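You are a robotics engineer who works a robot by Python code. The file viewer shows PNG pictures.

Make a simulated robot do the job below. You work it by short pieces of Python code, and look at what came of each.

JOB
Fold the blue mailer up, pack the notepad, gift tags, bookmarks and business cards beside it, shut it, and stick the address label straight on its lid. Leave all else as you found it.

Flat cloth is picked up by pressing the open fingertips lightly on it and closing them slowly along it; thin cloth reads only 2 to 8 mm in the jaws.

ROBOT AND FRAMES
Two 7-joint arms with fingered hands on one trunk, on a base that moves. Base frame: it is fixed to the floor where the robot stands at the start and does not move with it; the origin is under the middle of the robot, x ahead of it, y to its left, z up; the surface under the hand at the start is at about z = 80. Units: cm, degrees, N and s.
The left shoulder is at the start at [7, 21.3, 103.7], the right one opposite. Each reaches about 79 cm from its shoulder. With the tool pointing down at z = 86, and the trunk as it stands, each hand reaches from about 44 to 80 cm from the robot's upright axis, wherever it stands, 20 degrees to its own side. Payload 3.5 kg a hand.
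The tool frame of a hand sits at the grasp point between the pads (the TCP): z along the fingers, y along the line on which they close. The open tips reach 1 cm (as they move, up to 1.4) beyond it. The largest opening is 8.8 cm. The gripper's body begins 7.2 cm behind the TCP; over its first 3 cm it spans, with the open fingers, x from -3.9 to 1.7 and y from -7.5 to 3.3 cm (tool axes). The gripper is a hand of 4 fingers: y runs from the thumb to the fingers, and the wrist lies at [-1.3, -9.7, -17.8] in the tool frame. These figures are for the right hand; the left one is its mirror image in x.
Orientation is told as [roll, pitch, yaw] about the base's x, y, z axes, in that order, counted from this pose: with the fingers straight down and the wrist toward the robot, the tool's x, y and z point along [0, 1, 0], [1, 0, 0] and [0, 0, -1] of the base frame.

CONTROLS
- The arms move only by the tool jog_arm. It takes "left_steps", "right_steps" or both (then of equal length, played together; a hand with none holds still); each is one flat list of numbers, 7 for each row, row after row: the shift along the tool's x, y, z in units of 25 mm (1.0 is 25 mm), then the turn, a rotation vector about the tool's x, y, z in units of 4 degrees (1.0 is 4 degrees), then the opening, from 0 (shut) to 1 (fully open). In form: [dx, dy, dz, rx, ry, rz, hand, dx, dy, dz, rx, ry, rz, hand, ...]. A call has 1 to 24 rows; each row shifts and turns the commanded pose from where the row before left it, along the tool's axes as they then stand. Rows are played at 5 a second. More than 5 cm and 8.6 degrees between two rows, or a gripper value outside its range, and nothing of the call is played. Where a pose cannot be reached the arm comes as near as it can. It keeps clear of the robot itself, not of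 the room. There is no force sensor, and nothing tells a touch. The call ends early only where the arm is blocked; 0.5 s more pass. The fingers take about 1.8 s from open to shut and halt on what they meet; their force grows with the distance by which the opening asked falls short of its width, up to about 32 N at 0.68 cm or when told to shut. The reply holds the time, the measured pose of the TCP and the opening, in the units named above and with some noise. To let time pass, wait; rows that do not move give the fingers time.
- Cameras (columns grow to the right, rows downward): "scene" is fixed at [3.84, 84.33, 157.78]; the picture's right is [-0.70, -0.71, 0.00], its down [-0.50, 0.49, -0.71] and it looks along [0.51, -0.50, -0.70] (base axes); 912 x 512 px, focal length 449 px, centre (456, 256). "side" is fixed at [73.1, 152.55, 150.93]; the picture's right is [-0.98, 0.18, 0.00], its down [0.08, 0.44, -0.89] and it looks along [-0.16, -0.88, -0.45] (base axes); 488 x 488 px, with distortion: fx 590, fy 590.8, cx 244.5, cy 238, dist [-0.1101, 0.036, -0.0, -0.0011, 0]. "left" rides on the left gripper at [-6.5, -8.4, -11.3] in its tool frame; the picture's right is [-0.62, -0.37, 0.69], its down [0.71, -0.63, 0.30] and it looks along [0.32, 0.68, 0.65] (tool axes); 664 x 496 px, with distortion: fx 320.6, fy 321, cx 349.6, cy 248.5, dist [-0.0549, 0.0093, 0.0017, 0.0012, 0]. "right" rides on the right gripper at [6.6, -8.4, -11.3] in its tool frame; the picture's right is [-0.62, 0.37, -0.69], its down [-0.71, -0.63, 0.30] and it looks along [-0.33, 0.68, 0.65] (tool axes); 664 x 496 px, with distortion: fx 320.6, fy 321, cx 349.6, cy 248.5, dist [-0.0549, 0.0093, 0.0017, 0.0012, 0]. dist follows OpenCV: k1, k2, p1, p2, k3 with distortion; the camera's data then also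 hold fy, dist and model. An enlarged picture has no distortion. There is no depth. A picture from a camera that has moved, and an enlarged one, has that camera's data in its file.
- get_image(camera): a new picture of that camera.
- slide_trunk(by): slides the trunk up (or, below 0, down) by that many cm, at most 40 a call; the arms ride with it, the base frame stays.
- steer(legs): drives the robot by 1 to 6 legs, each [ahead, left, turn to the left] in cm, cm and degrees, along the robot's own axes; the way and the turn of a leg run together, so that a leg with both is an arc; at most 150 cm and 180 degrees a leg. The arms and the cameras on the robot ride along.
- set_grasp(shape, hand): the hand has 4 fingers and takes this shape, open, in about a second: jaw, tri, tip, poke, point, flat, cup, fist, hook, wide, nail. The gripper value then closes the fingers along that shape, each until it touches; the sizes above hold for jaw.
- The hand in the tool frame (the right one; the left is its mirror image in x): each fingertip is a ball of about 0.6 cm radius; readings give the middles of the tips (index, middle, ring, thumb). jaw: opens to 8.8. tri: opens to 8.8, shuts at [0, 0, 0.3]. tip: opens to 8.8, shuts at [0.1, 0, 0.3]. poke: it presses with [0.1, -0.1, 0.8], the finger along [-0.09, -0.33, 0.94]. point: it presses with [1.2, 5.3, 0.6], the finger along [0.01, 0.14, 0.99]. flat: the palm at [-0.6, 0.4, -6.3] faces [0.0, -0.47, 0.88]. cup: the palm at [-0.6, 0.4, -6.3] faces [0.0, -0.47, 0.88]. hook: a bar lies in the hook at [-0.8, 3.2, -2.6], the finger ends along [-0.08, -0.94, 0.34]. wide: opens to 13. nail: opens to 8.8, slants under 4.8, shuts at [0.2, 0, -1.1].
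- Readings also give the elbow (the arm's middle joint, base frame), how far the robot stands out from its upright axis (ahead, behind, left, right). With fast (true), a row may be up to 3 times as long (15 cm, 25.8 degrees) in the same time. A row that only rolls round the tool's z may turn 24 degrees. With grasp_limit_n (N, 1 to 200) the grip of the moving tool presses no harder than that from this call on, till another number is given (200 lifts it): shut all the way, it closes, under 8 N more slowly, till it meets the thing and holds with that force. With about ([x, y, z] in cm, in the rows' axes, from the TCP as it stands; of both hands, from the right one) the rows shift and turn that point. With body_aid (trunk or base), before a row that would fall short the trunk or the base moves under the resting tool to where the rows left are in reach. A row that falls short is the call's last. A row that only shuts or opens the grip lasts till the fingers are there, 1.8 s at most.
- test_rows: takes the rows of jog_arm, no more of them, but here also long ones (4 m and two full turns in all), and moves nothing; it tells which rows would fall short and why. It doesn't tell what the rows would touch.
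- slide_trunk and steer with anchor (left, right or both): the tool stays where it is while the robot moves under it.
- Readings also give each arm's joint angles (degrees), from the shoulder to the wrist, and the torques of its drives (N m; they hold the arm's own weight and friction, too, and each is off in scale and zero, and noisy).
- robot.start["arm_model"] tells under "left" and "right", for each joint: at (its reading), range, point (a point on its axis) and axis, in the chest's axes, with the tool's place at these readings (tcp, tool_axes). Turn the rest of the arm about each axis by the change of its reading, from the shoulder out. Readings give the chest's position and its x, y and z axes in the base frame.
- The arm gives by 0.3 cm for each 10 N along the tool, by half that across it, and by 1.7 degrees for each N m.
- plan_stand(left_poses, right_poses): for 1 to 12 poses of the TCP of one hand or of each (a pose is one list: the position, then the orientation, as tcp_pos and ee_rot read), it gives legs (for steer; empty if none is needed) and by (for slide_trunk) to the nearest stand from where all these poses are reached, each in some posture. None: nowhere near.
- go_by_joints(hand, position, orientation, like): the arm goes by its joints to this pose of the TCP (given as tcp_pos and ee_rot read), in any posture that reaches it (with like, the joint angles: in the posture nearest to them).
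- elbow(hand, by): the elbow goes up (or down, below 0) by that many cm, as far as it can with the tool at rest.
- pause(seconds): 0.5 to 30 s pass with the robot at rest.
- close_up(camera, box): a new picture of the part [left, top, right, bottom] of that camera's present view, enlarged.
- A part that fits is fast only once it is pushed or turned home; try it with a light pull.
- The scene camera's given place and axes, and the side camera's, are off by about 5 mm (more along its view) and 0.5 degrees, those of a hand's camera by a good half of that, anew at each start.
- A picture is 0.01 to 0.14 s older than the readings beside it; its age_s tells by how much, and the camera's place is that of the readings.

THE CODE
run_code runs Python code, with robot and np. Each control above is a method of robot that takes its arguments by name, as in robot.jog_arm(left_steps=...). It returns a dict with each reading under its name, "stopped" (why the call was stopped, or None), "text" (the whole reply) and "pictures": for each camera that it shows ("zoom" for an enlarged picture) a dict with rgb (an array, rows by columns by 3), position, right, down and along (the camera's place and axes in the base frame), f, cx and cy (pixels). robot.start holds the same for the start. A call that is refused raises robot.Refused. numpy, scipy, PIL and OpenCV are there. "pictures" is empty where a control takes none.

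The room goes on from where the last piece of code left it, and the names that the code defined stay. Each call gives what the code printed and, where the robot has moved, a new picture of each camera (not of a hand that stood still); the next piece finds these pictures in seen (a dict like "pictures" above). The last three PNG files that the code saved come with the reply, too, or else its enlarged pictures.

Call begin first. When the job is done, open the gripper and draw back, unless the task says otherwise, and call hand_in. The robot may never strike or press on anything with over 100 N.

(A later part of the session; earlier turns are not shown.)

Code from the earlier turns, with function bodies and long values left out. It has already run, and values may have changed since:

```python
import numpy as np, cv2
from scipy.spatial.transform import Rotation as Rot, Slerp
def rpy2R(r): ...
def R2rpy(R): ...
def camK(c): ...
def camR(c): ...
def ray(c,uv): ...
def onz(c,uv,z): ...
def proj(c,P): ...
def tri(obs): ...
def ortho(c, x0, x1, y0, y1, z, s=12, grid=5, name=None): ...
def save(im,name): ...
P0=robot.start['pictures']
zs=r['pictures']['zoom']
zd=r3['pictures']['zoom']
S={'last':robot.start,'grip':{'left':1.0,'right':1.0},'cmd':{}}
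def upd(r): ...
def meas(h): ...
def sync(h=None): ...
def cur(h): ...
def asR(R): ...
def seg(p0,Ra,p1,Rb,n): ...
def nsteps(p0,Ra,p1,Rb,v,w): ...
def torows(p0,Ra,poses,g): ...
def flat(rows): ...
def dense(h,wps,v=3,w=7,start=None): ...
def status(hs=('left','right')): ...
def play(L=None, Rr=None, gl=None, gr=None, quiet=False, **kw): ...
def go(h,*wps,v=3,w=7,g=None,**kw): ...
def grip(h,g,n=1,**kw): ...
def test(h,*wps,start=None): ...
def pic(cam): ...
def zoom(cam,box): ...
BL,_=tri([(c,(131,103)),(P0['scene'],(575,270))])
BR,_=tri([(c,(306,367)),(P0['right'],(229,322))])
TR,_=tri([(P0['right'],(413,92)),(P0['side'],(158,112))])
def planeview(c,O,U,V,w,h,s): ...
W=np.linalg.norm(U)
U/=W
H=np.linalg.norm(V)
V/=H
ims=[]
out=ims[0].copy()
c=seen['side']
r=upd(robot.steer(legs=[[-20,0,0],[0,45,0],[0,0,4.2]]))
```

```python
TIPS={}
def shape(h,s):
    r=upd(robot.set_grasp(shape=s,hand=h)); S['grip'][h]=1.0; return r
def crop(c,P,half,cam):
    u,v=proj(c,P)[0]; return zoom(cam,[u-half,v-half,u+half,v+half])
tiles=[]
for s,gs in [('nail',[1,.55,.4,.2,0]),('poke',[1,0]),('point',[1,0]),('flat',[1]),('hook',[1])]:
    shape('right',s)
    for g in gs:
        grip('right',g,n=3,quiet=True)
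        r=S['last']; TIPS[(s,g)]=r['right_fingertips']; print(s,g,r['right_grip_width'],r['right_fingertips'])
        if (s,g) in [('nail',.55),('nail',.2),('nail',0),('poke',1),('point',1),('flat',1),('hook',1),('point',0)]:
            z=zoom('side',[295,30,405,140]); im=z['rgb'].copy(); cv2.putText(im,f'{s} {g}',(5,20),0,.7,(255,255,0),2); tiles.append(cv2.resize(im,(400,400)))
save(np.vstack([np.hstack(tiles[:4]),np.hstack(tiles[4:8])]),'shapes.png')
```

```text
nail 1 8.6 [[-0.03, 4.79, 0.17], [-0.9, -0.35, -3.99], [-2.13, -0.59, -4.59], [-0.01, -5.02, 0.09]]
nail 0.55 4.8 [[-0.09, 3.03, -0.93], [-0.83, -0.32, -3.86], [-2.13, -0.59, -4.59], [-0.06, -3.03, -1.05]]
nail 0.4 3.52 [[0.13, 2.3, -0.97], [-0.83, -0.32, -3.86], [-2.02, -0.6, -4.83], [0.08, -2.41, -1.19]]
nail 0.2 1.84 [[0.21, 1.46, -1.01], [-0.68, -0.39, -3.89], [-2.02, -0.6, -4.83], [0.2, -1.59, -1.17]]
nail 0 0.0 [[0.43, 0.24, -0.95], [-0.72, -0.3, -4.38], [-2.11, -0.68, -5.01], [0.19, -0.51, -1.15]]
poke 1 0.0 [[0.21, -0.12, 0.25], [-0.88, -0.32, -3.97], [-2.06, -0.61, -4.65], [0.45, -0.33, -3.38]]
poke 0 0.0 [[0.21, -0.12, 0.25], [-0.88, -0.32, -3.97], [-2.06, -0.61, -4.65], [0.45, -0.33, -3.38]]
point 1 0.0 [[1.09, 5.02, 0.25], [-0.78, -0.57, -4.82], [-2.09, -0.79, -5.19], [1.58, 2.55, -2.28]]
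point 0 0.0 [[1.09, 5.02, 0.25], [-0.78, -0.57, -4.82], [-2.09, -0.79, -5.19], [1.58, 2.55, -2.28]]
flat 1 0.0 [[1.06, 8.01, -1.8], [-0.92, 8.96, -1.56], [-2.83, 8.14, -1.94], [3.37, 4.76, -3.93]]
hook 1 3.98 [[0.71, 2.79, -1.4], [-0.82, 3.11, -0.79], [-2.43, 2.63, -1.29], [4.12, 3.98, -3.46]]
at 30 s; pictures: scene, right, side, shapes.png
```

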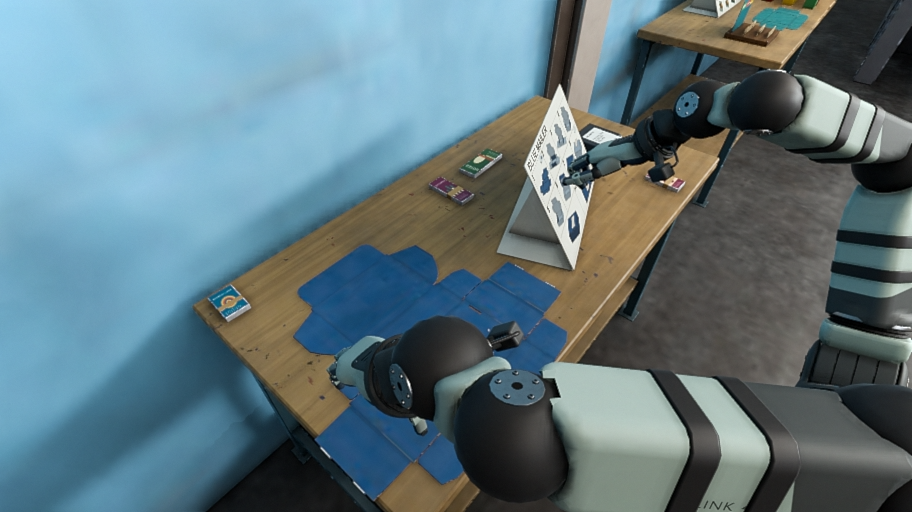

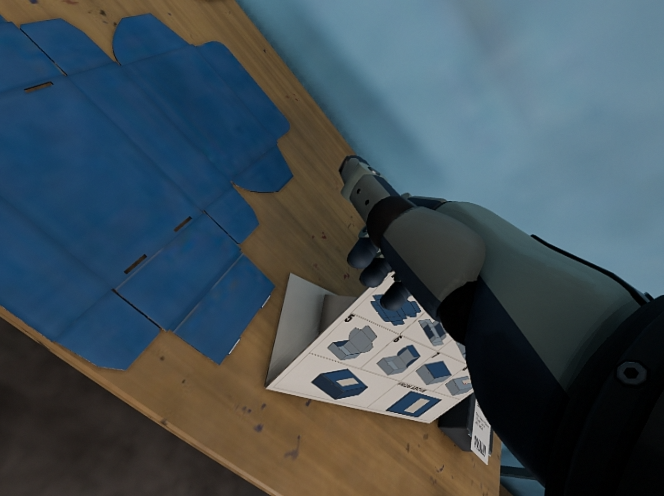

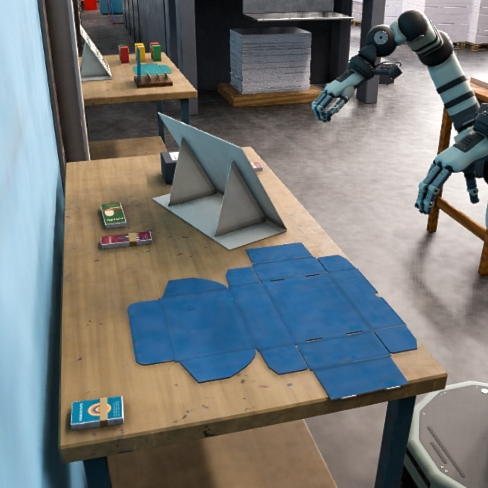

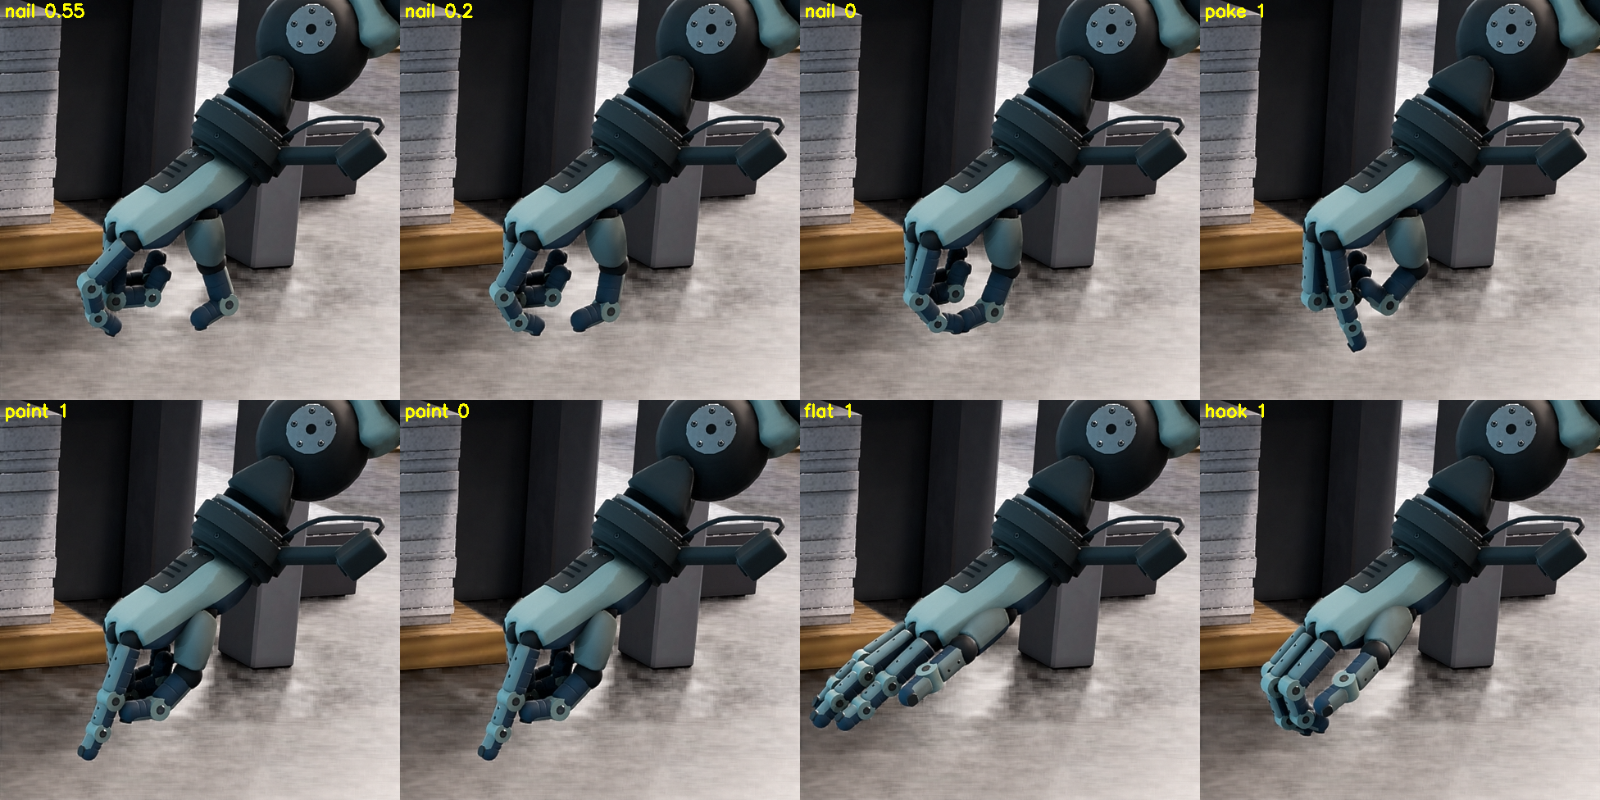

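```python
h3=r'''
from scipy.optimize import least_squares
AM=robot.start['arm_model']
def chest(r=None):
    r=r or S['last']; return np.array(r['chest position'],float), np.array(r['chest axes'],float).T
def rotm(a,t):
    K=np.array([[0,-a[2],a[1]],[a[2],0,-a[0]],[-a[1],a[0],0]]); return np.eye(3)+np.sin(t)*K+(1-np.cos(t))*K@K
def fk(h,q,ch=None):
    m=AM[h]; c,C=ch or chest(); R=C.copy(); t=c.copy(); pts=[];axs=[]
    for i in range(7):
        a=np.array(m['axis'][i]);a=a/np.linalg.norm(a);p=np.array(m['point'][i])
        pts.append(R@p+t); axs.append(R@a)
        Ri=rotm(a,np.radians(q[i]-m['at'][i])); t=R@(p-Ri@p)+t; R=R@Ri
    return R@np.array(m['tcp'])+t, R@np.array(m['tool_axes']).T, np.array(pts), np.array(axs)
def ik(h,p,R,q0=None,ch=None,it=80,margin=3):
    q=np.array(q0 if q0 is not None else S['last'][h+'_joint angles'],float); lo,hi=np.array(AM[h]['range']).T; lo=lo+margin;hi=hi-margin
    q=np.clip(q,lo,hi); R=asR(R); p=np.array(p,float)
    for k in range(it):
        pp,RR,pts,axs=fk(h,q,ch)
        e=np.r_[p-pp,20*Rot.from_matrix(R@RR.T).as_rotvec()]
        if np.linalg.norm(e)<.05: break
        J=np.vstack([np.cross(axs,pp-pts).T,20*axs.T]); act=np.ones(7,bool)
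        for _ in range(3):
            Ja=J*act; dq=np.degrees(Ja.T@np.linalg.solve(Ja@Ja.T+1.0*np.eye(6),e))
            bad=((q<=lo+1e-6)&(dq<0))|((q>=hi-1e-6)&(dq>0))
            if not (bad&act).any(): break
            act&=~bad
        s=np.abs(dq).max(); 
        if s>12: dq*=12/s
        q=np.clip(q+dq,lo,hi)
    return q,round(float(np.linalg.norm(e)),2)
def shape(h,s):
    r=upd(robot.set_grasp(shape=s,hand=h)); S['grip'][h]=1.0; return r
def tips(h):
    p,R=meas(h); return p+np.array(S['last'][h+'_fingertips'])@R.T
def crop(cam,P,half,c=None):
    c=c or pic(cam); u,v=proj(c,P)[0]; H,W=c['rgb'].shape[:2]; hw=half*W/H
    u=np.clip(u,hw,W-hw);v=np.clip(v,half,H-half)
    return zoom(cam,[u-hw,v-half,u+hw,v+half])
'''
open('h3.py','w').write(h3); exec(h3)
for h in ('left','right'):
    p,R,pts,_=fk(h,S['last'][h+'_joint angles']); print(h,p-meas(h)[0],R2rpy(R)-S['last'][h+'_ee_rot'])
shape('right','poke'); shape('left','poke')
CAL=[]
def snap(cams):
    robot_r=upd(robot.pause(seconds=0.5))
    for cam in cams: CAL.append((cam,pic(cam),meas(cam) if cam in('left','right') else None))
snap(['left','right','side','scene'])
go('left',([34,80,102],[0,0,-15])); snap(['left'])
for p,e in [([32,34,100],[0,0,4]),([40,38,96],[0,10,-25]),([42,42,98],[0,0,35]),([48,40,100],[0,20,0])]:
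    print(ik('right',p,e))
    go('right',(p,e)); snap(['right'])
go('right',([30,28,102],[0,0,10]))
for p,e in [([36,66,98],[0,0,4]),([40,62,96],[0,10,30]),([44,58,98],[0,0,-35]),([48,62,100],[0,20,0])]:
    go('left',(p,e)); snap(['left'])
```

```text
left [-0.04 -0.04  0.18] [ 0.05 -0.2  -0.02]
right [-0.25  0.03  0.17] [ 0.   -0.06 -0.02]
L [ 33.75  79.92 101.9 ] [ -0.1   0.  -14.9] w 0.01 err [-0.25 -0.08 -0.1 ] 0.1 J [148, -1, -41, 84, -56, -25, -5] elb [  3.  69. 128.]
(array([144.82,  30.51,  58.91, 108.43,  64.81,  -7.76, -14.39]), 0.04)
R [32.01 34.29 99.92] [ 0.  -0.1  4.1] w 0.0 err [ 0.01  0.29 -0.08] 0.1 J [145, 30, 59, 109, 65, -8, -14] elb [  6.  13. 125.]
(array([129.15,   3.35,  51.75,  65.62,  73.46, -22.56,  -4.34]), 0.0)
R [39.96 38.04 95.82] [  0.   10.1 -25. ] w 0.0 err [-0.04  0.04 -0.18] 0.1 J [131, 3, 49, 68, 71, -24, -2] elb [ 12.  27. 122.]
(array([131.54,  16.7 ,  50.02,  75.63,  37.73, -24.54, -47.98]), 0.01)
R [42.04 42.06 97.9 ] [ 0.1  0.  34.9] w 0.0 err [ 0.04  0.06 -0.1 ] 0.1 J [133, 16, 49, 77, 36, -24, -46] elb [ 11.  20. 122.]
(array([108.44,  -9.69,  -0.91,   5.  ,   0.13, -85.44,  13.6 ]), 1.1)
R [47.43 40.37 99.55] [ 0.6 17.7  4.1] w 0.0 err [-0.57  0.37 -0.45] 4.6 J [112, -12, 4, 12, 15, -80, -3] elb [ 16.  32. 112.]
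R [ 30.15  26.98 100.79] [ 0.4 -2.  14. ] w 0.0 err [ 0.15 -1.02 -1.21] 4.5 J [153, 48, 53, 116, 60, -9, -32] elb [  1.   5. 122.]
L [35.93 66.03 97.74] [0.1 0.1 3.8] w 0.01 err [-0.07  0.03 -0.26] 0.2 J [146, 21, 38, 97, 44, -13, -18] elb [  2.  77. 126.]
L [39.83 61.95 95.99] [-0.1 10.1 30.1] w 0.01 err [-0.17 -0.05 -0.01] 0.2 J [134, 0, 37, 67, 58, -32, -1] elb [  8.  67. 122.]
L [44.01 57.95 97.95] [ -0.1   0.  -35. ] w 0.01 err [ 0.01 -0.05 -0.05] 0.1 J [131, 11, 36, 65, 19, -38, -47] elb [  8.  73. 121.]
L [47.14 60.81 99.42] [-1.1 14.9 -9.2] w 0.01 err [-0.86 -1.19 -0.58] 10.3 J [115, -7, 7, 18, 2, -74, -7] elb [ 13.  65. 114.]
at 60 s; pictures: scene, right, left, side
```

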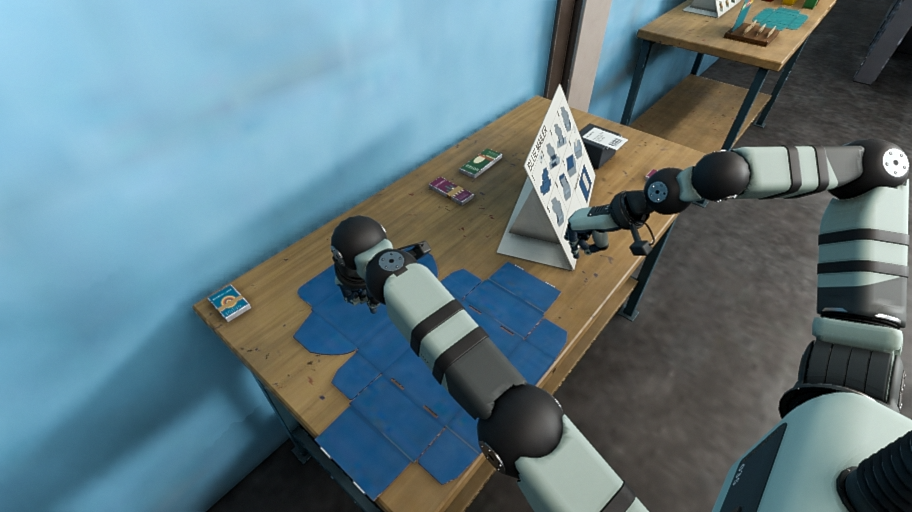

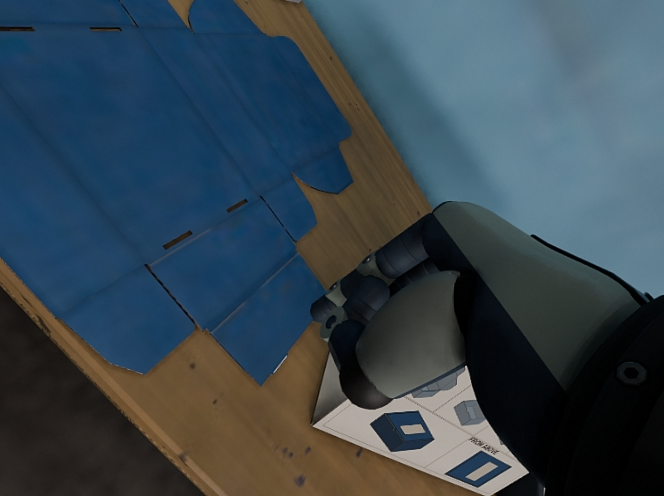

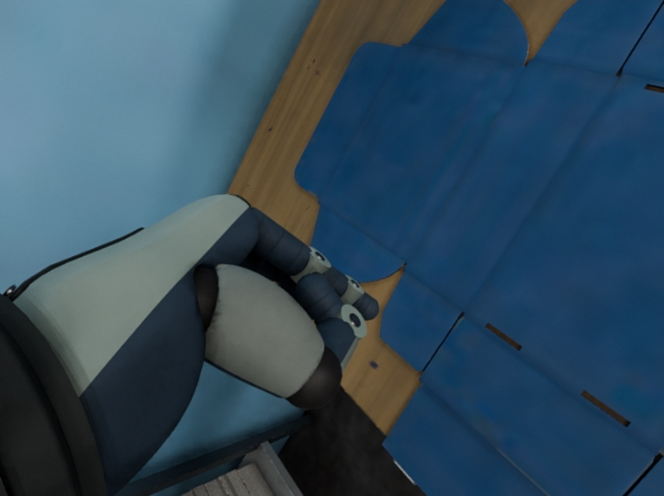

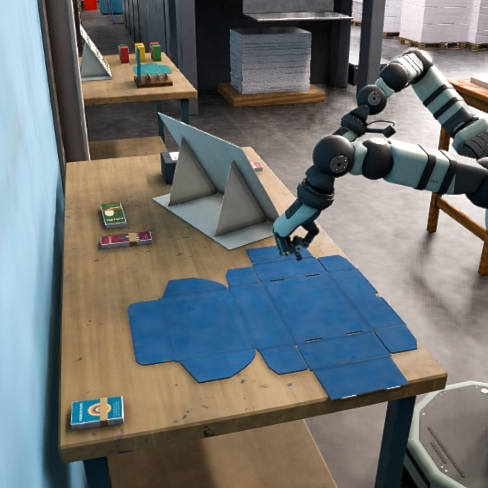

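```python
print(S['last']['text'][:300])
sync()
go('left',([36,74,102],[0,0,-10]))
views=[(n,c,m) for n,c,m in CAL]
for box in ([100,230,290,420],[220,225,430,435],[50,320,200,470],[80,180,260,360]): views.append(('side',zoom('side',box),None))
views+= [('scene',zs,None),('scene',P0['scene'],None),('left',P0['left'],(np.array(robot.start['left_tcp_pos']),rpy2R(robot.start['left_ee_rot'])))]
X0,X1,Y0,Y1,sc=18,95,5,85,10
def og(c):
    im=ortho(c,X0,X1,Y0,Y1,80.2,s=sc,grid=0); valid=cv2.erode((im.sum(2)>0).astype(np.uint8),np.ones((31,31)))
    f=np.log(im.astype(np.float32)+8); f=cv2.GaussianBlur(f,(0,0),1.3)
    return f,valid,im
O=[og(c) for n,c,m in views]
ref=O[-3]
g=ref[0][...,0]
pts=cv2.goodFeaturesToTrack(g,150,0.01,14,mask=ref[1],blockSize=9)[:,0]
obs=[];hw=13;sr=14
for j,(px,py) in enumerate(pts.astype(int)):
    if min(px,py)<hw+sr or px>g.shape[1]-hw-sr-1 or py>g.shape[0]-hw-sr-1: continue
    xx,yy=X1-(py+.5)/sc,Y1-(px+.5)/sc
    if (yy<22 and xx>33) or (xx>78 and yy>70) or xx>88 or yy>79 or xx<23: continue
    T=ref[0][py-hw:py+hw+1,px-hw:px+hw+1]
    for i,(f,valid,_) in enumerate(O):
        if not valid[py,px]: continue
        M=cv2.matchTemplate(f[py-hw-sr:py+hw+sr+1,px-hw-sr:px+hw+sr+1],T,cv2.TM_CCOEFF_NORMED)
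        a,b=np.unravel_index(M.argmax(),M.shape)
        if M[a,b]<.88 or min(a,b)==0 or max(a,b)==2*sr: continue
        da=.5*(M[a-1,b]-M[a+1,b])/(M[a-1,b]-2*M[a,b]+M[a+1,b]); db=.5*(M[a,b-1]-M[a,b+1])/(M[a,b-1]-2*M[a,b]+M[a,b+1])
        Pw=np.array([X1-(py+a-sr+da+.5)/sc,Y1-(px+b-sr+db+.5)/sc,80.2])
        o=np.array(views[i][1]['position']); v=Pw-o; obs.append((j,i,v/np.linalg.norm(v),Pw))
from collections import Counter
cnt=Counter(o[0] for o in obs); obs=[o for o in obs if cnt[o[0]]>=4]; ids=sorted({o[0] for o in obs}); print(len(ids),len(obs),Counter(o[1] for o in obs))
names=['left','right','scene','side']; NV=len(views)
J=np.array([ids.index(o[0]) for o in obs]); I=np.array([o[1] for o in obs]); CR=np.array([camR(c) for n,c,m in views]); CP=np.array([c['position'] for n,c,m in views]); CI=np.array([names.index(n) for n,c,m in views])
Vc=np.einsum('nji,nj->ni',CR[I],np.array([o[2] for o in obs]))
Pi=np.array([np.mean([o[3] for o in obs if o[0]==j],0) for j in ids])
ishand=(CI<2).astype(float)
def res(x,full=False):
    d=x[:24].reshape(4,6); e=x[24:24+6*NV].reshape(NV,6); z0=x[24+6*NV]; P=x[25+6*NV:].reshape(-1,3)
    dd=d[CI]+e*ishand[:,None]
    Rn=CR@Rot.from_rotvec(dd[:,3:],degrees=True).as_matrix(); pn=CP+np.einsum('nij,nj->ni',CR,dd[:,:3])
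    v=np.einsum('nij,nj->ni',Rn[I],Vc); w=P[J]-pn[I]; er=np.cross(v,w)
    if full: return er,P,d,e,z0
    er=er/.06; er=er/(1+(er**2).sum(1,keepdims=True)/4)**.25
    return np.r_[er.ravel(),(d/np.array([[.3]*3+[.3]*3]*2+[[.5,.5,.9,.5,.5,.5]]*2)).ravel(),(e/np.array([.06]*3+[.08]*3)).ravel(),(P[:,2]-z0)/.15]
x0=np.r_[np.zeros(24+6*NV),80.2,Pi.ravel()]
sol=least_squares(res,x0,max_nfev=30)
er,Pf,dcal,e,z0=res(sol.x,True); print(np.median(np.linalg.norm(er,axis=1)),z0);print(dcal); print(np.abs(e).max(0))
```

```text
time_s: 60.1
left_tcp_pos: [47.14, 60.83, 99.44]
left_ee_rot: [-1.1, 14.8, -9.2]
left_grip_width: 0.01
left_shape: poke
left_fingertips: [[-0.14, -0.05, 0.33], [0.83, -0.28, -3.91], [2.1, -0.66, -4.67], [-0.45, -0.28, -3.45]]
left_joint angles: [114.6, -6.6, 6.8, 18.3, 2.1, -74.0, -6.9]
left_joint t
L [ 35.75  74.12 102.  ] [ 0.   0.  -9.8] w 0.01 err [-0.25  0.12  0.  ] 0.2 J [157, 6, -11, 92, -18, -30, -13] elb [ -1.  71. 130.]
<string>:39: RuntimeWarning: overflow encountered in cast
57 573 Counter({17: 57, 18: 50, 3: 43, 2: 41, 1: 38, 0: 35, 4: 33, 5: 31, 9: 30, 7: 27, 12: 23, 11: 23, 10: 23, 14: 21, 13: 21, 19: 21, 8: 20, 6: 15, 16: 14, 15: 7})
0.033465470055353407 80.13716990498067
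[[ 0.31 -0.03  0.46 -0.05 -0.27 -0.01]
 [ 0.23 -0.12 -0.01  0.21  0.18  0.28]
 [-0.04 -0.29 -0.    0.14  0.1  -0.  ]
 [-0.07  0.02  0.83  0.09 -0.37  0.05]]
[0.09 0.09 0.11 0.05 0.09 0.07]
at 62 s; pictures: scene, left, side, 084_zoom.png, 085_zoom.png, 086_zoom.png
```

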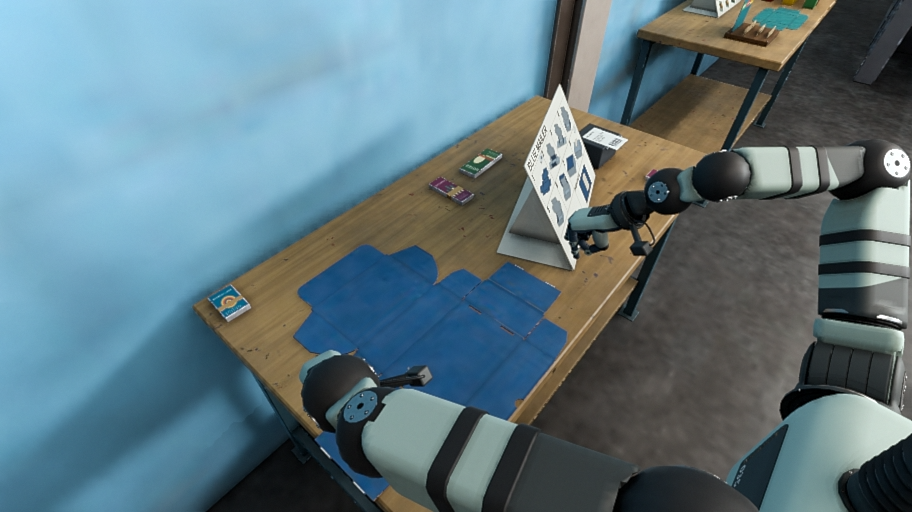

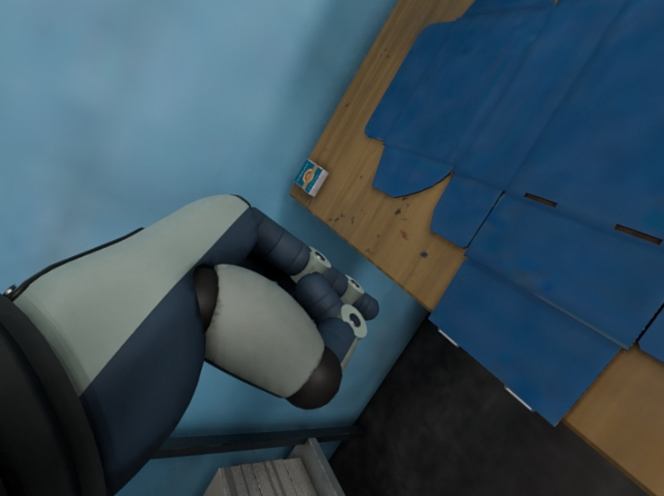

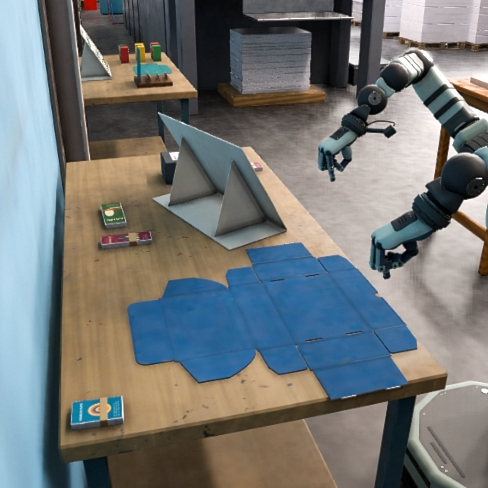

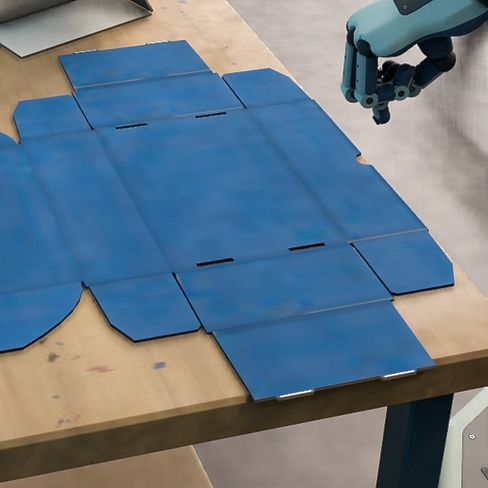

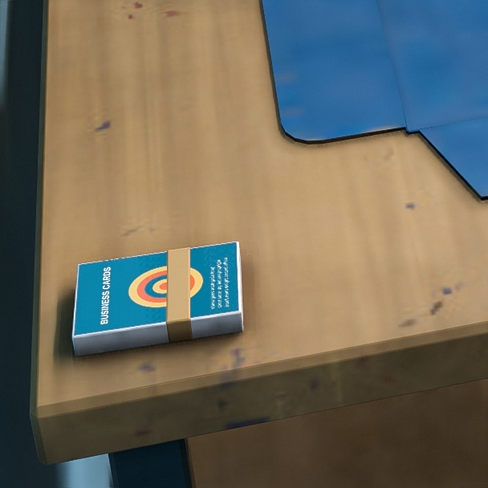

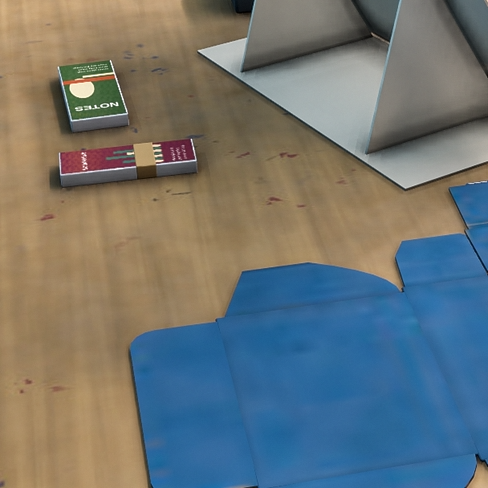

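```python
h4=r'''
DC={n:np.array(v) for n,v in %s.items()}
def fix(c,cam):
    if c.get('fixed'): return c
    c=dict(c); d=DC[cam]; R=camR(c); U,_,Vt=np.linalg.svd(R); R=U@Vt
    c['position']=np.array(c['position'])+R@d[:3]; R=R@Rot.from_rotvec(d[3:],degrees=True).as_matrix()
    c['right'],c['down'],c['along']=R.T; c['fixed']=True; c['cam']=cam; return c
def pic(cam): return fix(robot.get_image(camera=cam)['pictures'][cam],cam)
def zoom(cam,box): return fix(robot.close_up(camera=cam,box=[int(b) for b in box])['pictures']['zoom'],cam)
B={'o':np.array([39.3,49.5,80.0]),'yaw':4.3}
def BR_(): return Rot.from_euler('z',B['yaw'],degrees=True).as_matrix()
def W(p): return B['o']+np.array(p,float)@BR_().T
def Lc(P): return (np.array(P,float)-B['o'])@BR_()
def WR(rpy): return BR_()@asR(rpy)
def loc(c):
    d=dict(c); d['position']=Lc(c['position'])
    for k in ('right','down','along'): d[k]=np.array(c[k])@BR_()
    return d
''' % ({n:[round(float(v),3) for v in dcal[i]] for i,n in enumerate(names)})
open('h4.py','w').write(h4); exec(h4)
def bestmosaic(vs,x0,x1,y0,y1,z,s):
    out=None
    for c in vs:
        im=ortho(loc(c),x0,x1,y0,y1,z,s=s,grid=0); m=cv2.erode((im.sum(2)>0).astype(np.uint8),np.ones((5,5)))>0
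        if out is None: out=np.zeros_like(im)
        out[m]=im[m]
    return out
za=zoom('side',[215,230,345,360]); zb=zoom('side',[280,280,425,425]); zc=zoom('side',[115,262,265,412]); zd2=zoom('side',[280,225,400,345])
im=bestmosaic([fix(zd,'side'),zd2,zb,zc,za],-19,41,-31,31,0.28,22)
for u in range(-15,41,5):
    cv2.putText(im,str(u),(2,int((41-u)*22)+4),0,.45,(255,255,0),1)
    for v in range(-30,31,5): cv2.drawMarker(im,(int((31-v)*22),int((41-u)*22)),(255,255,0),0,5,1)
for v in range(-30,31,5): cv2.putText(im,str(v),(int((31-v)*22)-8,14),0,.45,(255,255,0),1)
save(im,'blank.png')
```

```text
at 62 s; pictures: blank.png
```

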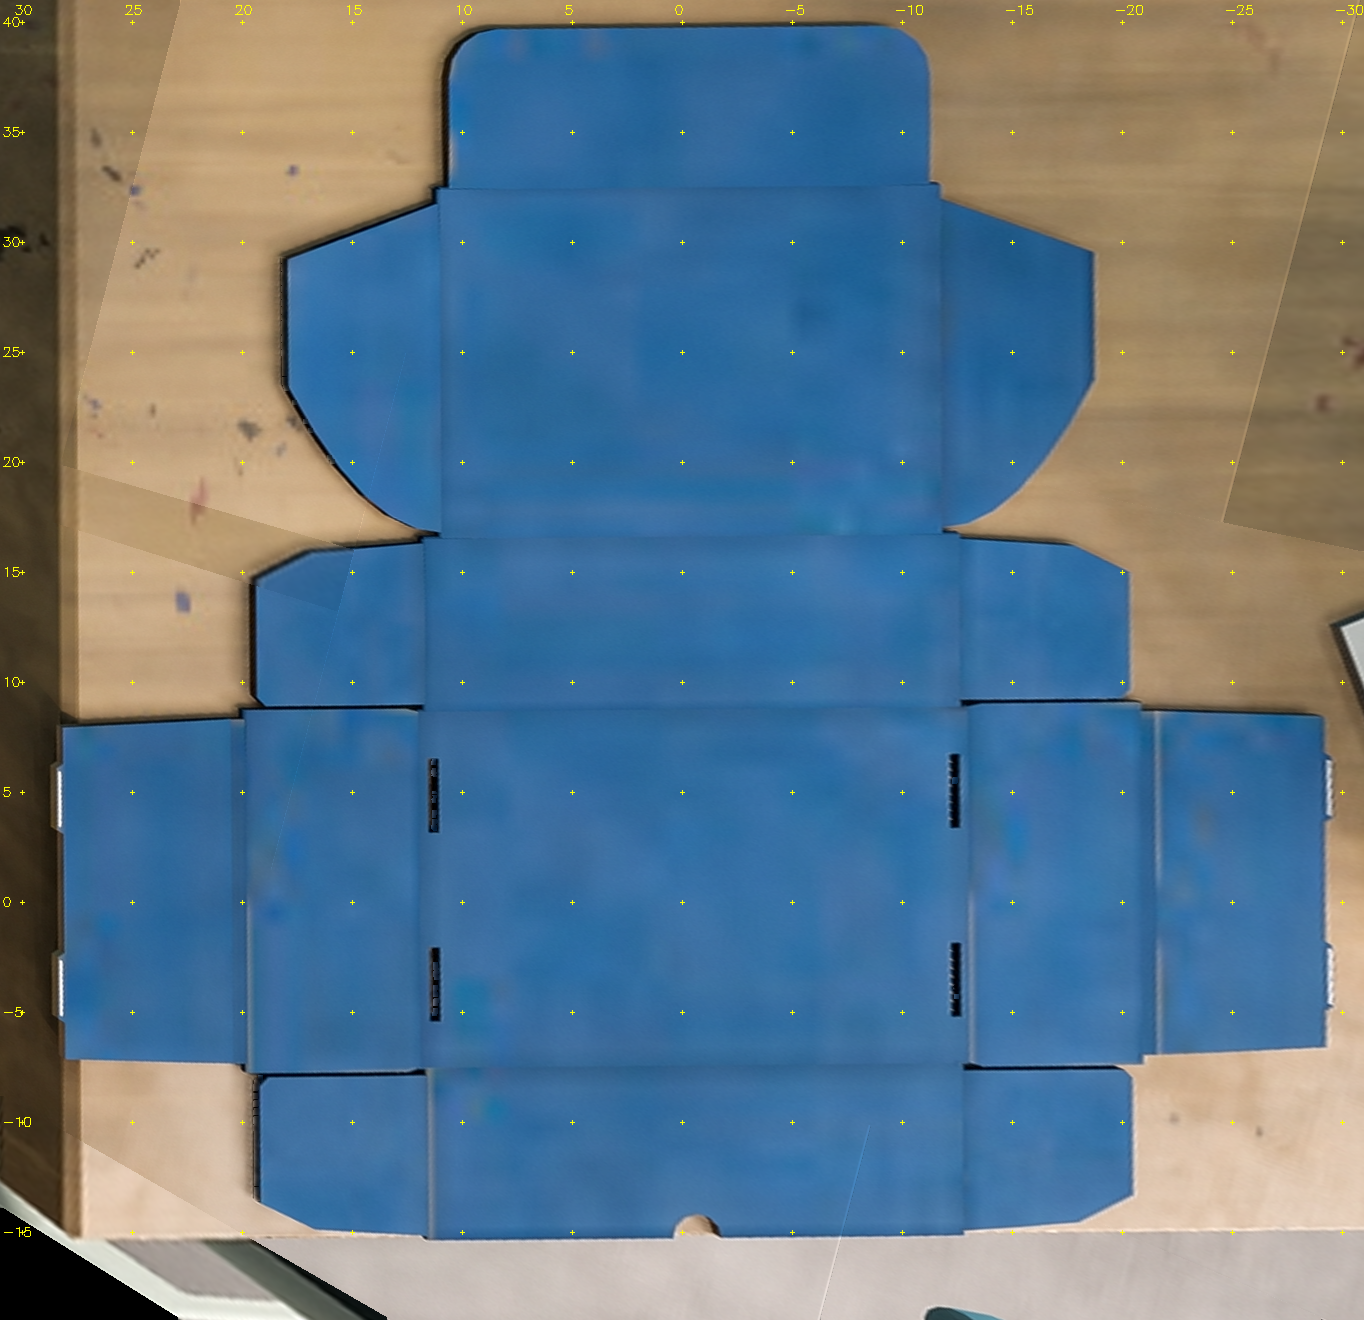

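```python
B['o']=W([0.68,-0.55,0]); B['yaw']=4.75; print(B)
h5=r'''
def T_(t=(0,0,0),ax=None,a=0):
    M=np.eye(4); M[:3,3]=t
    if ax is not None: M[:3,:3]=rotm(np.array(ax,float),np.radians(a))
    return M
ANG=dict(F=0,Bk=0,lid=0,tuck=0,eFL=0,eFR=0,eBL=0,eBR=0,oL=0,oR=0,sL=0,sR=0,iL=0,iR=0,fL=0,fR=0)
def panels(A=None):
    a=dict(ANG); a.update(A or {}); P={}
    def add(n,M,pts): P[n]=(M,np.array([[x,y,0,1] for x,y in pts])@M.T[:,:3])
    M0=T_((0,0,.12)); add('base',M0,[(-8.15,-12.48),(-8.15,12.48),(8.15,12.48),(8.15,-12.48)])
    MF=M0@T_((-8.15,0,0),(0,1,0),a['F']); add('F',MF,[(0,-12.15),(0,12.15),(-7.77,12.15),(-7.77,-12.15)])
    MB=M0@T_((8.15,0,0),(0,-1,0),a['Bk']); add('Bk',MB,[(0,-12.15),(0,12.15),(7.87,12.15),(7.87,-12.15)])
    ML=MB@T_((7.87,0,0),(0,-1,0),a['lid']); add('lid',ML,[(0,-11.36),(0,11.36),(15.87,11.36),(15.87,-11.36)])
    MT=ML@T_((15.87,0,0),(0,-1,0),a['tuck']); add('tuck',MT,[(0,-10.9),(0,10.9),(5.3,10.9),(6.6,10.3),(7.2,9),(7.2,-9),(6.6,-10.3),(5.3,-10.9)])
    for s,n in((1,'L'),(-1,'R')):
        ear=[(.2,0),(.2,7.3),(.6,7.7),(6,7.7),(7.2,5.2),(7.6,0)]
        add('eF'+n,MF@T_((0,s*12.15,0),(s,0,0),a['eF'+n]),[(-x,s*y) for x,y in ear])
        add('eB'+n,MB@T_((0,s*12.15,0),(s,0,0),a['eB'+n]),[(x,s*y) for x,y in ear])
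        add('f'+n,ML@T_((0,s*11.36,0),(s,0,0),a['f'+n]),[(x,s*y) for x,y in [(.2,0),(.5,1.3),(1.9,3.5),(4.2,5.3),(7,6.95),(12.8,6.95),(15.2,0)]])
        Mo=M0@T_((0,s*12.48,0),(s,0,0),a['o'+n]); add('o'+n,Mo,[(-8.25,0),(8.25,0),(8.25,s*7.85),(-8.25,s*7.85)])
        Ms=Mo@T_((0,s*7.85,0),(s,0,0),a['s'+n]); add('s'+n,Ms,[(-7.8,0),(7.8,0),(7.8,s*.72),(-7.8,s*.72)])
        add('i'+n,Ms@T_((0,s*.72,0),(s,0,0),a['i'+n]),[(x,s*y) for x,y in [(-7.8,0),(7.8,0),(7.55,7.6),(5.75,7.6),(5.6,7.95),(2.95,7.95),(2.8,7.6),(-2.8,7.6),(-2.95,7.95),(-5.6,7.95),(-5.75,7.6),(-7.55,7.6)]])
        for k in(1,-1): add('slot%s%d'%(n,k),T_((k*4.28,s*11.83,.2)),[(-1.65,-.22),(1.65,-.22),(1.65,.22),(-1.65,.22)])
    return P
def overlay(c,A=None,only=None,col=(255,255,0),im=None,pts=None):
    im=(c['rgb'] if im is None else im).copy()
    for n,(M,p) in panels(A).items():
        if only and not any(n.startswith(o) for o in only): continue
        for i in range(len(p)):
            q=W(p[i]+np.linspace(0,1,8)[:,None]*(p[(i+1)%len(p)]-p[i]))
            d=(q-c['position'])@camR(c)
            if (d[:,2]<1).any() or (np.abs(d[:,:2]/d[:,2:]).max()>1.6): continue
            cv2.polylines(im,[(proj(c,q)*16).astype(np.int32)],False,col,1,cv2.LINE_AA,4)
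    for q in (pts if pts is not None else []):
        u,v=proj(c,W(q))[0]; cv2.drawMarker(im,(int(round(u)),int(round(v))),(255,0,0),0,9,1)
    return im
def mir(h,t): return np.array(t,float)*([-1,1,1] if h=='left' else 1)
TP={'poke':(0.21,-0.12,0.25),'point':(1.09,5.02,0.25),'nthumb':(-.06,-3.03,-1.05),'nindex':(-.09,3.03,-.93),'tcp':(0,0,0),'jthumb':(0,-5.02,.09),'jmid':(-.9,4.97,.25)}
def pose(h,tip,p,rpy):
    R=WR(rpy); t=mir(h,TP[tip]) if isinstance(tip,str) else np.array(tip,float); return (W(p)-R@t,R)
def ltips(h): return Lc(tips(h))
def lpose(h,cmd=True):
    p,R=cur(h) if cmd else meas(h); return Lc(p),R2rpy(BR_().T@R)
def status(hs=('left','right')):
    r=S['last']
    for h in hs:
        p,R=meas(h); pc,Rc=cur(h); t=ltips(h)
        print(h[0].upper(),Lc(p),R2rpy(BR_().T@R).round(1),'w',r[h+'_grip_width'],'err',(p-pc)@BR_(),round(np.degrees(Rot.from_matrix(Rc.T@R).magnitude()),1),'idx',t[0],'th',t[3],'J',np.array(r[h+'_joint angles']).round().astype(int).tolist())
def extra(r):
    keys=[k for k in r if k not in('text','pictures','stopped')]
    return ' | '.join(l for l in r['text'].split('\n') if l.strip() and l.split(':')[0] not in keys)
def play(L=None,Rr=None,gl=None,gr=None,quiet=False,**kw):
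    n=max(len(L or []),len(Rr or [])); D={}
    for h,ps,g in (('left',L,gl),('right',Rr,gr)):
        if ps:
            if g is None: g=S['grip'][h]
            g=list(g) if hasattr(g,'__len__') else [g]*len(ps)
            D[h]=(list(ps)+[ps[-1]]*(n-len(ps)), g+[g[-1]]*(n-len(g)))
    for i in range(0,n,24):
        a={h+'_steps':flat(torows(*cur(h),ps[i:i+24],g[i:i+24])) for h,(ps,g) in D.items()}
        r=upd(robot.jog_arm(**a,**kw))
        for h,(ps,g) in D.items():
            S['cmd'][h]=ps[i:i+24][-1]; S['grip'][h]=g[i:i+24][-1]
        ex=extra(r)
        if ex: print('NOTE:',ex)
        if r['stopped'] or 'short' in ex or 'reach' in ex:
            print('STOPPED',r['stopped']); status(list(D))
            for h in D: sync(h)
            raise RuntimeError('move ended early')
    if not quiet: status(list(D))
    return True
def rel(h,d,**kw):
    p,R=cur(h); return go(h,(p+BR_()@np.array(d,float),R),**kw)
'''
open('h5.py','w').write(h5); exec(h5)
sync()
save(overlay(fix(zs,'scene')),'ov.png')
go('left',pose('left','poke',[2,7,12],[0,0,-45]),pose('left','poke',[2,7,2.0],[0,0,-45]))
rel('left',[0,0,-.6],v=.3)
for i in range(8):
    rel('left',[0,0,-.12],quiet=True); p,R=meas('left'); print(Lc(cur('left')[0])[2].round(2),Lc(p)[2].round(2),ltips('left')[0],S['last']['left_fingertips'][0],S['last']['left_joint torques'])
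```

```text
{'o': array([40.02, 49.  , 80.  ]), 'yaw': 4.75}
L [2.01 6.99 2.23] [  0.   0. -45.] w 0.01 err [-0.23 -0.08 -0.02] 0.0 idx [1.87 6.92 1.9 ] th [1.49 6.87 5.68] J [123, -4, 2, 76, -25, -16, -26]
L [2.19 6.99 1.5 ] [  0.    0.1 -45. ] w 0.01 err [-0.05 -0.07 -0.15] 0.1 idx [2.05 6.93 1.17] th [1.68 6.87 4.95] J [123, -4, 2, 76, -24, -15, -26]
1.53 1.58 [2.   6.93 1.25] [-0.14, -0.05, 0.33] [16.08, 2.22, 0.19, -5.23, -0.29, 0.37, 0.02]
1.41 1.26 [1.94 6.9  0.93] [-0.14, -0.05, 0.33] [16.11, 1.92, -0.21, -5.07, -0.39, 0.43, 0.04]
1.29 1.27 [1.89 6.97 0.94] [-0.14, -0.05, 0.33] [16.08, 2.16, 0.2, -5.49, -0.34, 0.38, 0.02]
1.17 1.24 [1.89 6.94 0.91] [-0.14, -0.05, 0.33] [16.0, 1.0, 0.52, -4.62, -0.32, 0.22, 0.09]
1.05 1.23 [1.85 6.8  1.08] [-0.26, 0.01, 0.15] [14.08, 1.57, -0.41, -4.51, -0.18, 0.08, -0.04]
0.93 1.17 [1.86 6.84 0.94] [-0.21, -0.13, 0.23] [13.35, 1.2, -0.14, -3.42, -0.05, -0.16, 0.02]
0.81 1.18 [1.95 6.77 0.93] [-0.21, -0.02, 0.25] [12.86, 0.35, -0.28, -2.56, 0.01, -0.22, -0.09]
0.69 1.17 [1.86 6.82 0.95] [-0.22, -0.11, 0.22] [11.35, 1.32, -0.66, -3.1, 0.18, -0.41, -0.12]
at 69 s; pictures: scene, left, side, ov.png
```

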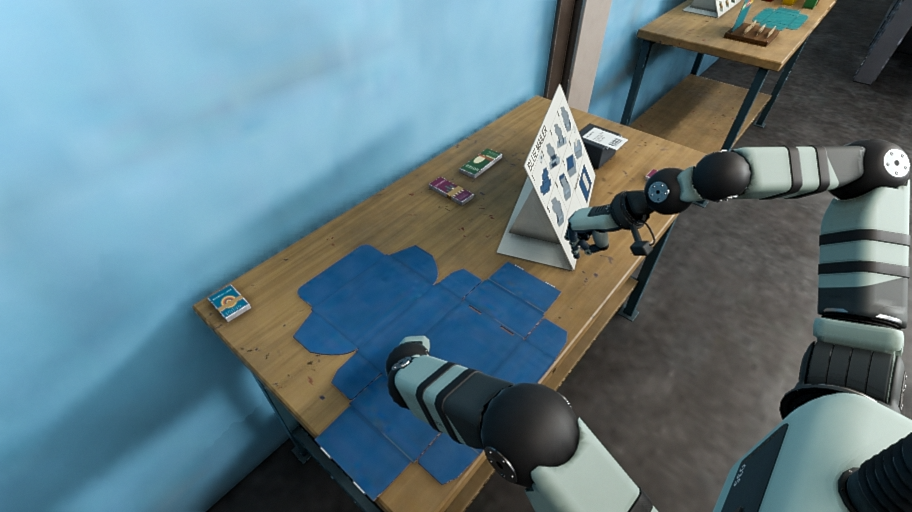

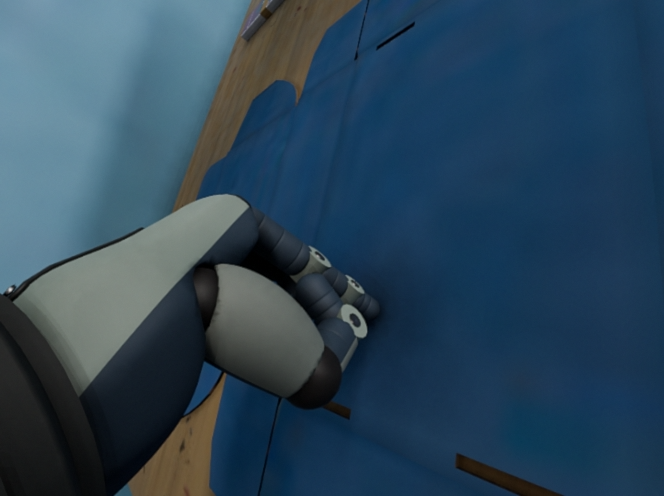

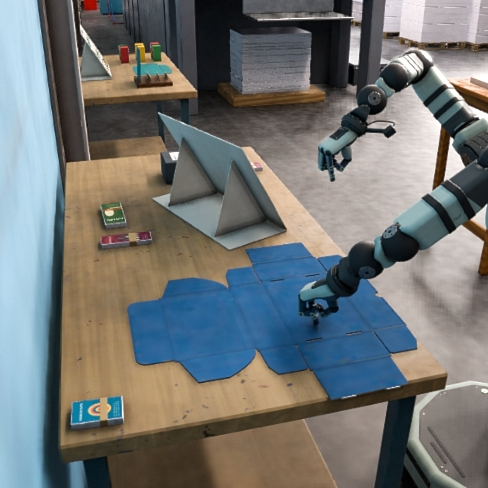

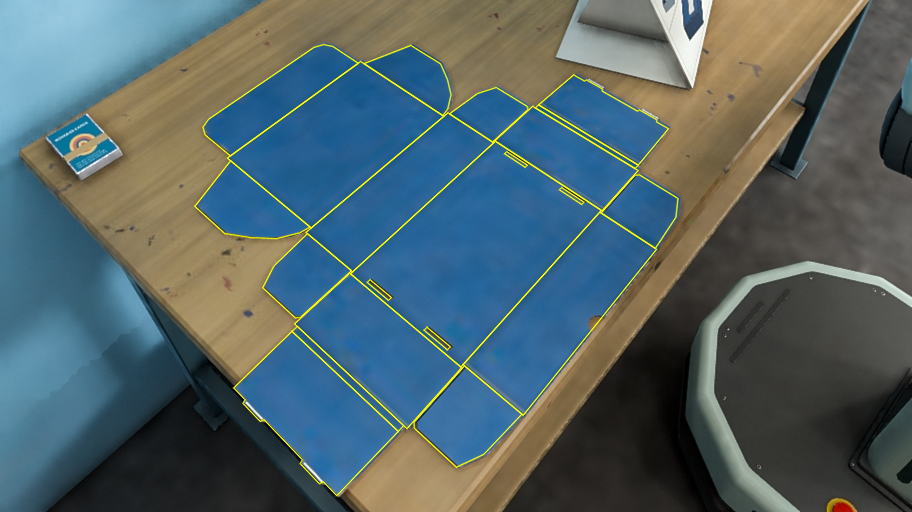

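```python
shape('right','nail'); grip('right',.54,n=3)
go('right',pose('right','nthumb',[-13.5,-24,10],[0,-10,0]),pose('right','nthumb',[-13.5,-24,1.8],[0,-10,0]))
rel('right',[0,0,-.5],v=.3)
for i in range(9):
    rel('right',[0,0,-.1],quiet=True); p,R=meas('right'); print(Lc(cur('right')[0])[2].round(2),Lc(p)[2].round(2),ltips('right')[3],S['last']['right_fingertips'][3],S['last']['right_joint torques'][:4])
c=pic('right'); z=crop('right',tips('right')[3],50,c); z2=crop('scene',tips('right')[3],22)
```

```text
R [-11.75 -21.26  20.93] [ 0.1 -2.1  9.2] w 4.7 err [ 0.1  -0.04  0.12] 0.0 idx [ -8.83 -20.8   22.11] th [-14.75 -21.74  21.88] J [153, 48, 53, 116, 61, -9, -32]
R [-10.09 -23.97   1.28] [  0.3 -10.2  -0.1] w 4.7 err [ 0.24 -0.03 -0.01] 0.4 idx [ -7.33 -23.99   2.86] th [-13.23 -23.96   1.79] J [127, 54, 40, 126, 39, 35, -33]
R [-10.07 -23.87   0.75] [  0.4 -10.2  -0.1] w 4.7 err [ 0.26  0.07 -0.04] 0.4 idx [ -7.31 -23.9    2.33] th [-13.21 -23.86   1.26] J [125, 55, 41, 126, 39, 36, -34]
0.69 0.75 [-13.22 -23.86   1.26] [0.01, -3.0, -1.06] [9.73, -3.7, 5.11, -1.13]
0.59 0.52 [-13.37 -23.88   1.03] [0.01, -3.0, -1.06] [9.99, -3.66, 5.39, -1.42]
0.49 0.62 [-13.26 -23.81   1.13] [0.01, -3.0, -1.06] [9.92, -4.75, 5.72, -1.52]
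0.39 0.35 [-13.3  -23.88   0.86] [0.01, -3.0, -1.06] [9.96, -3.65, 5.32, -1.19]
0.29 0.16 [-13.16 -23.77   0.67] [0.01, -3.0, -1.06] [10.91, -3.83, 5.35, -1.14]
0.19 0.14 [-13.13 -23.8    0.65] [0.01, -3.0, -1.06] [10.83, -3.53, 5.33, -1.11]
0.09 0.13 [-13.11 -23.76   0.64] [0.01, -3.0, -1.06] [10.2, -3.63, 4.87, -1.4]
-0.01 0.11 [-13.12 -23.76   0.62] [0.01, -3.0, -1.06] [9.22, -4.54, 4.36, -1.34]
-0.11 0.15 [-13.37 -23.54   0.66] [0.01, -3.0, -1.06] [7.64, -4.59, 3.72, -1.2]
at 81 s; pictures: scene, right, side, 117_zoom.png, 119_zoom.png
```

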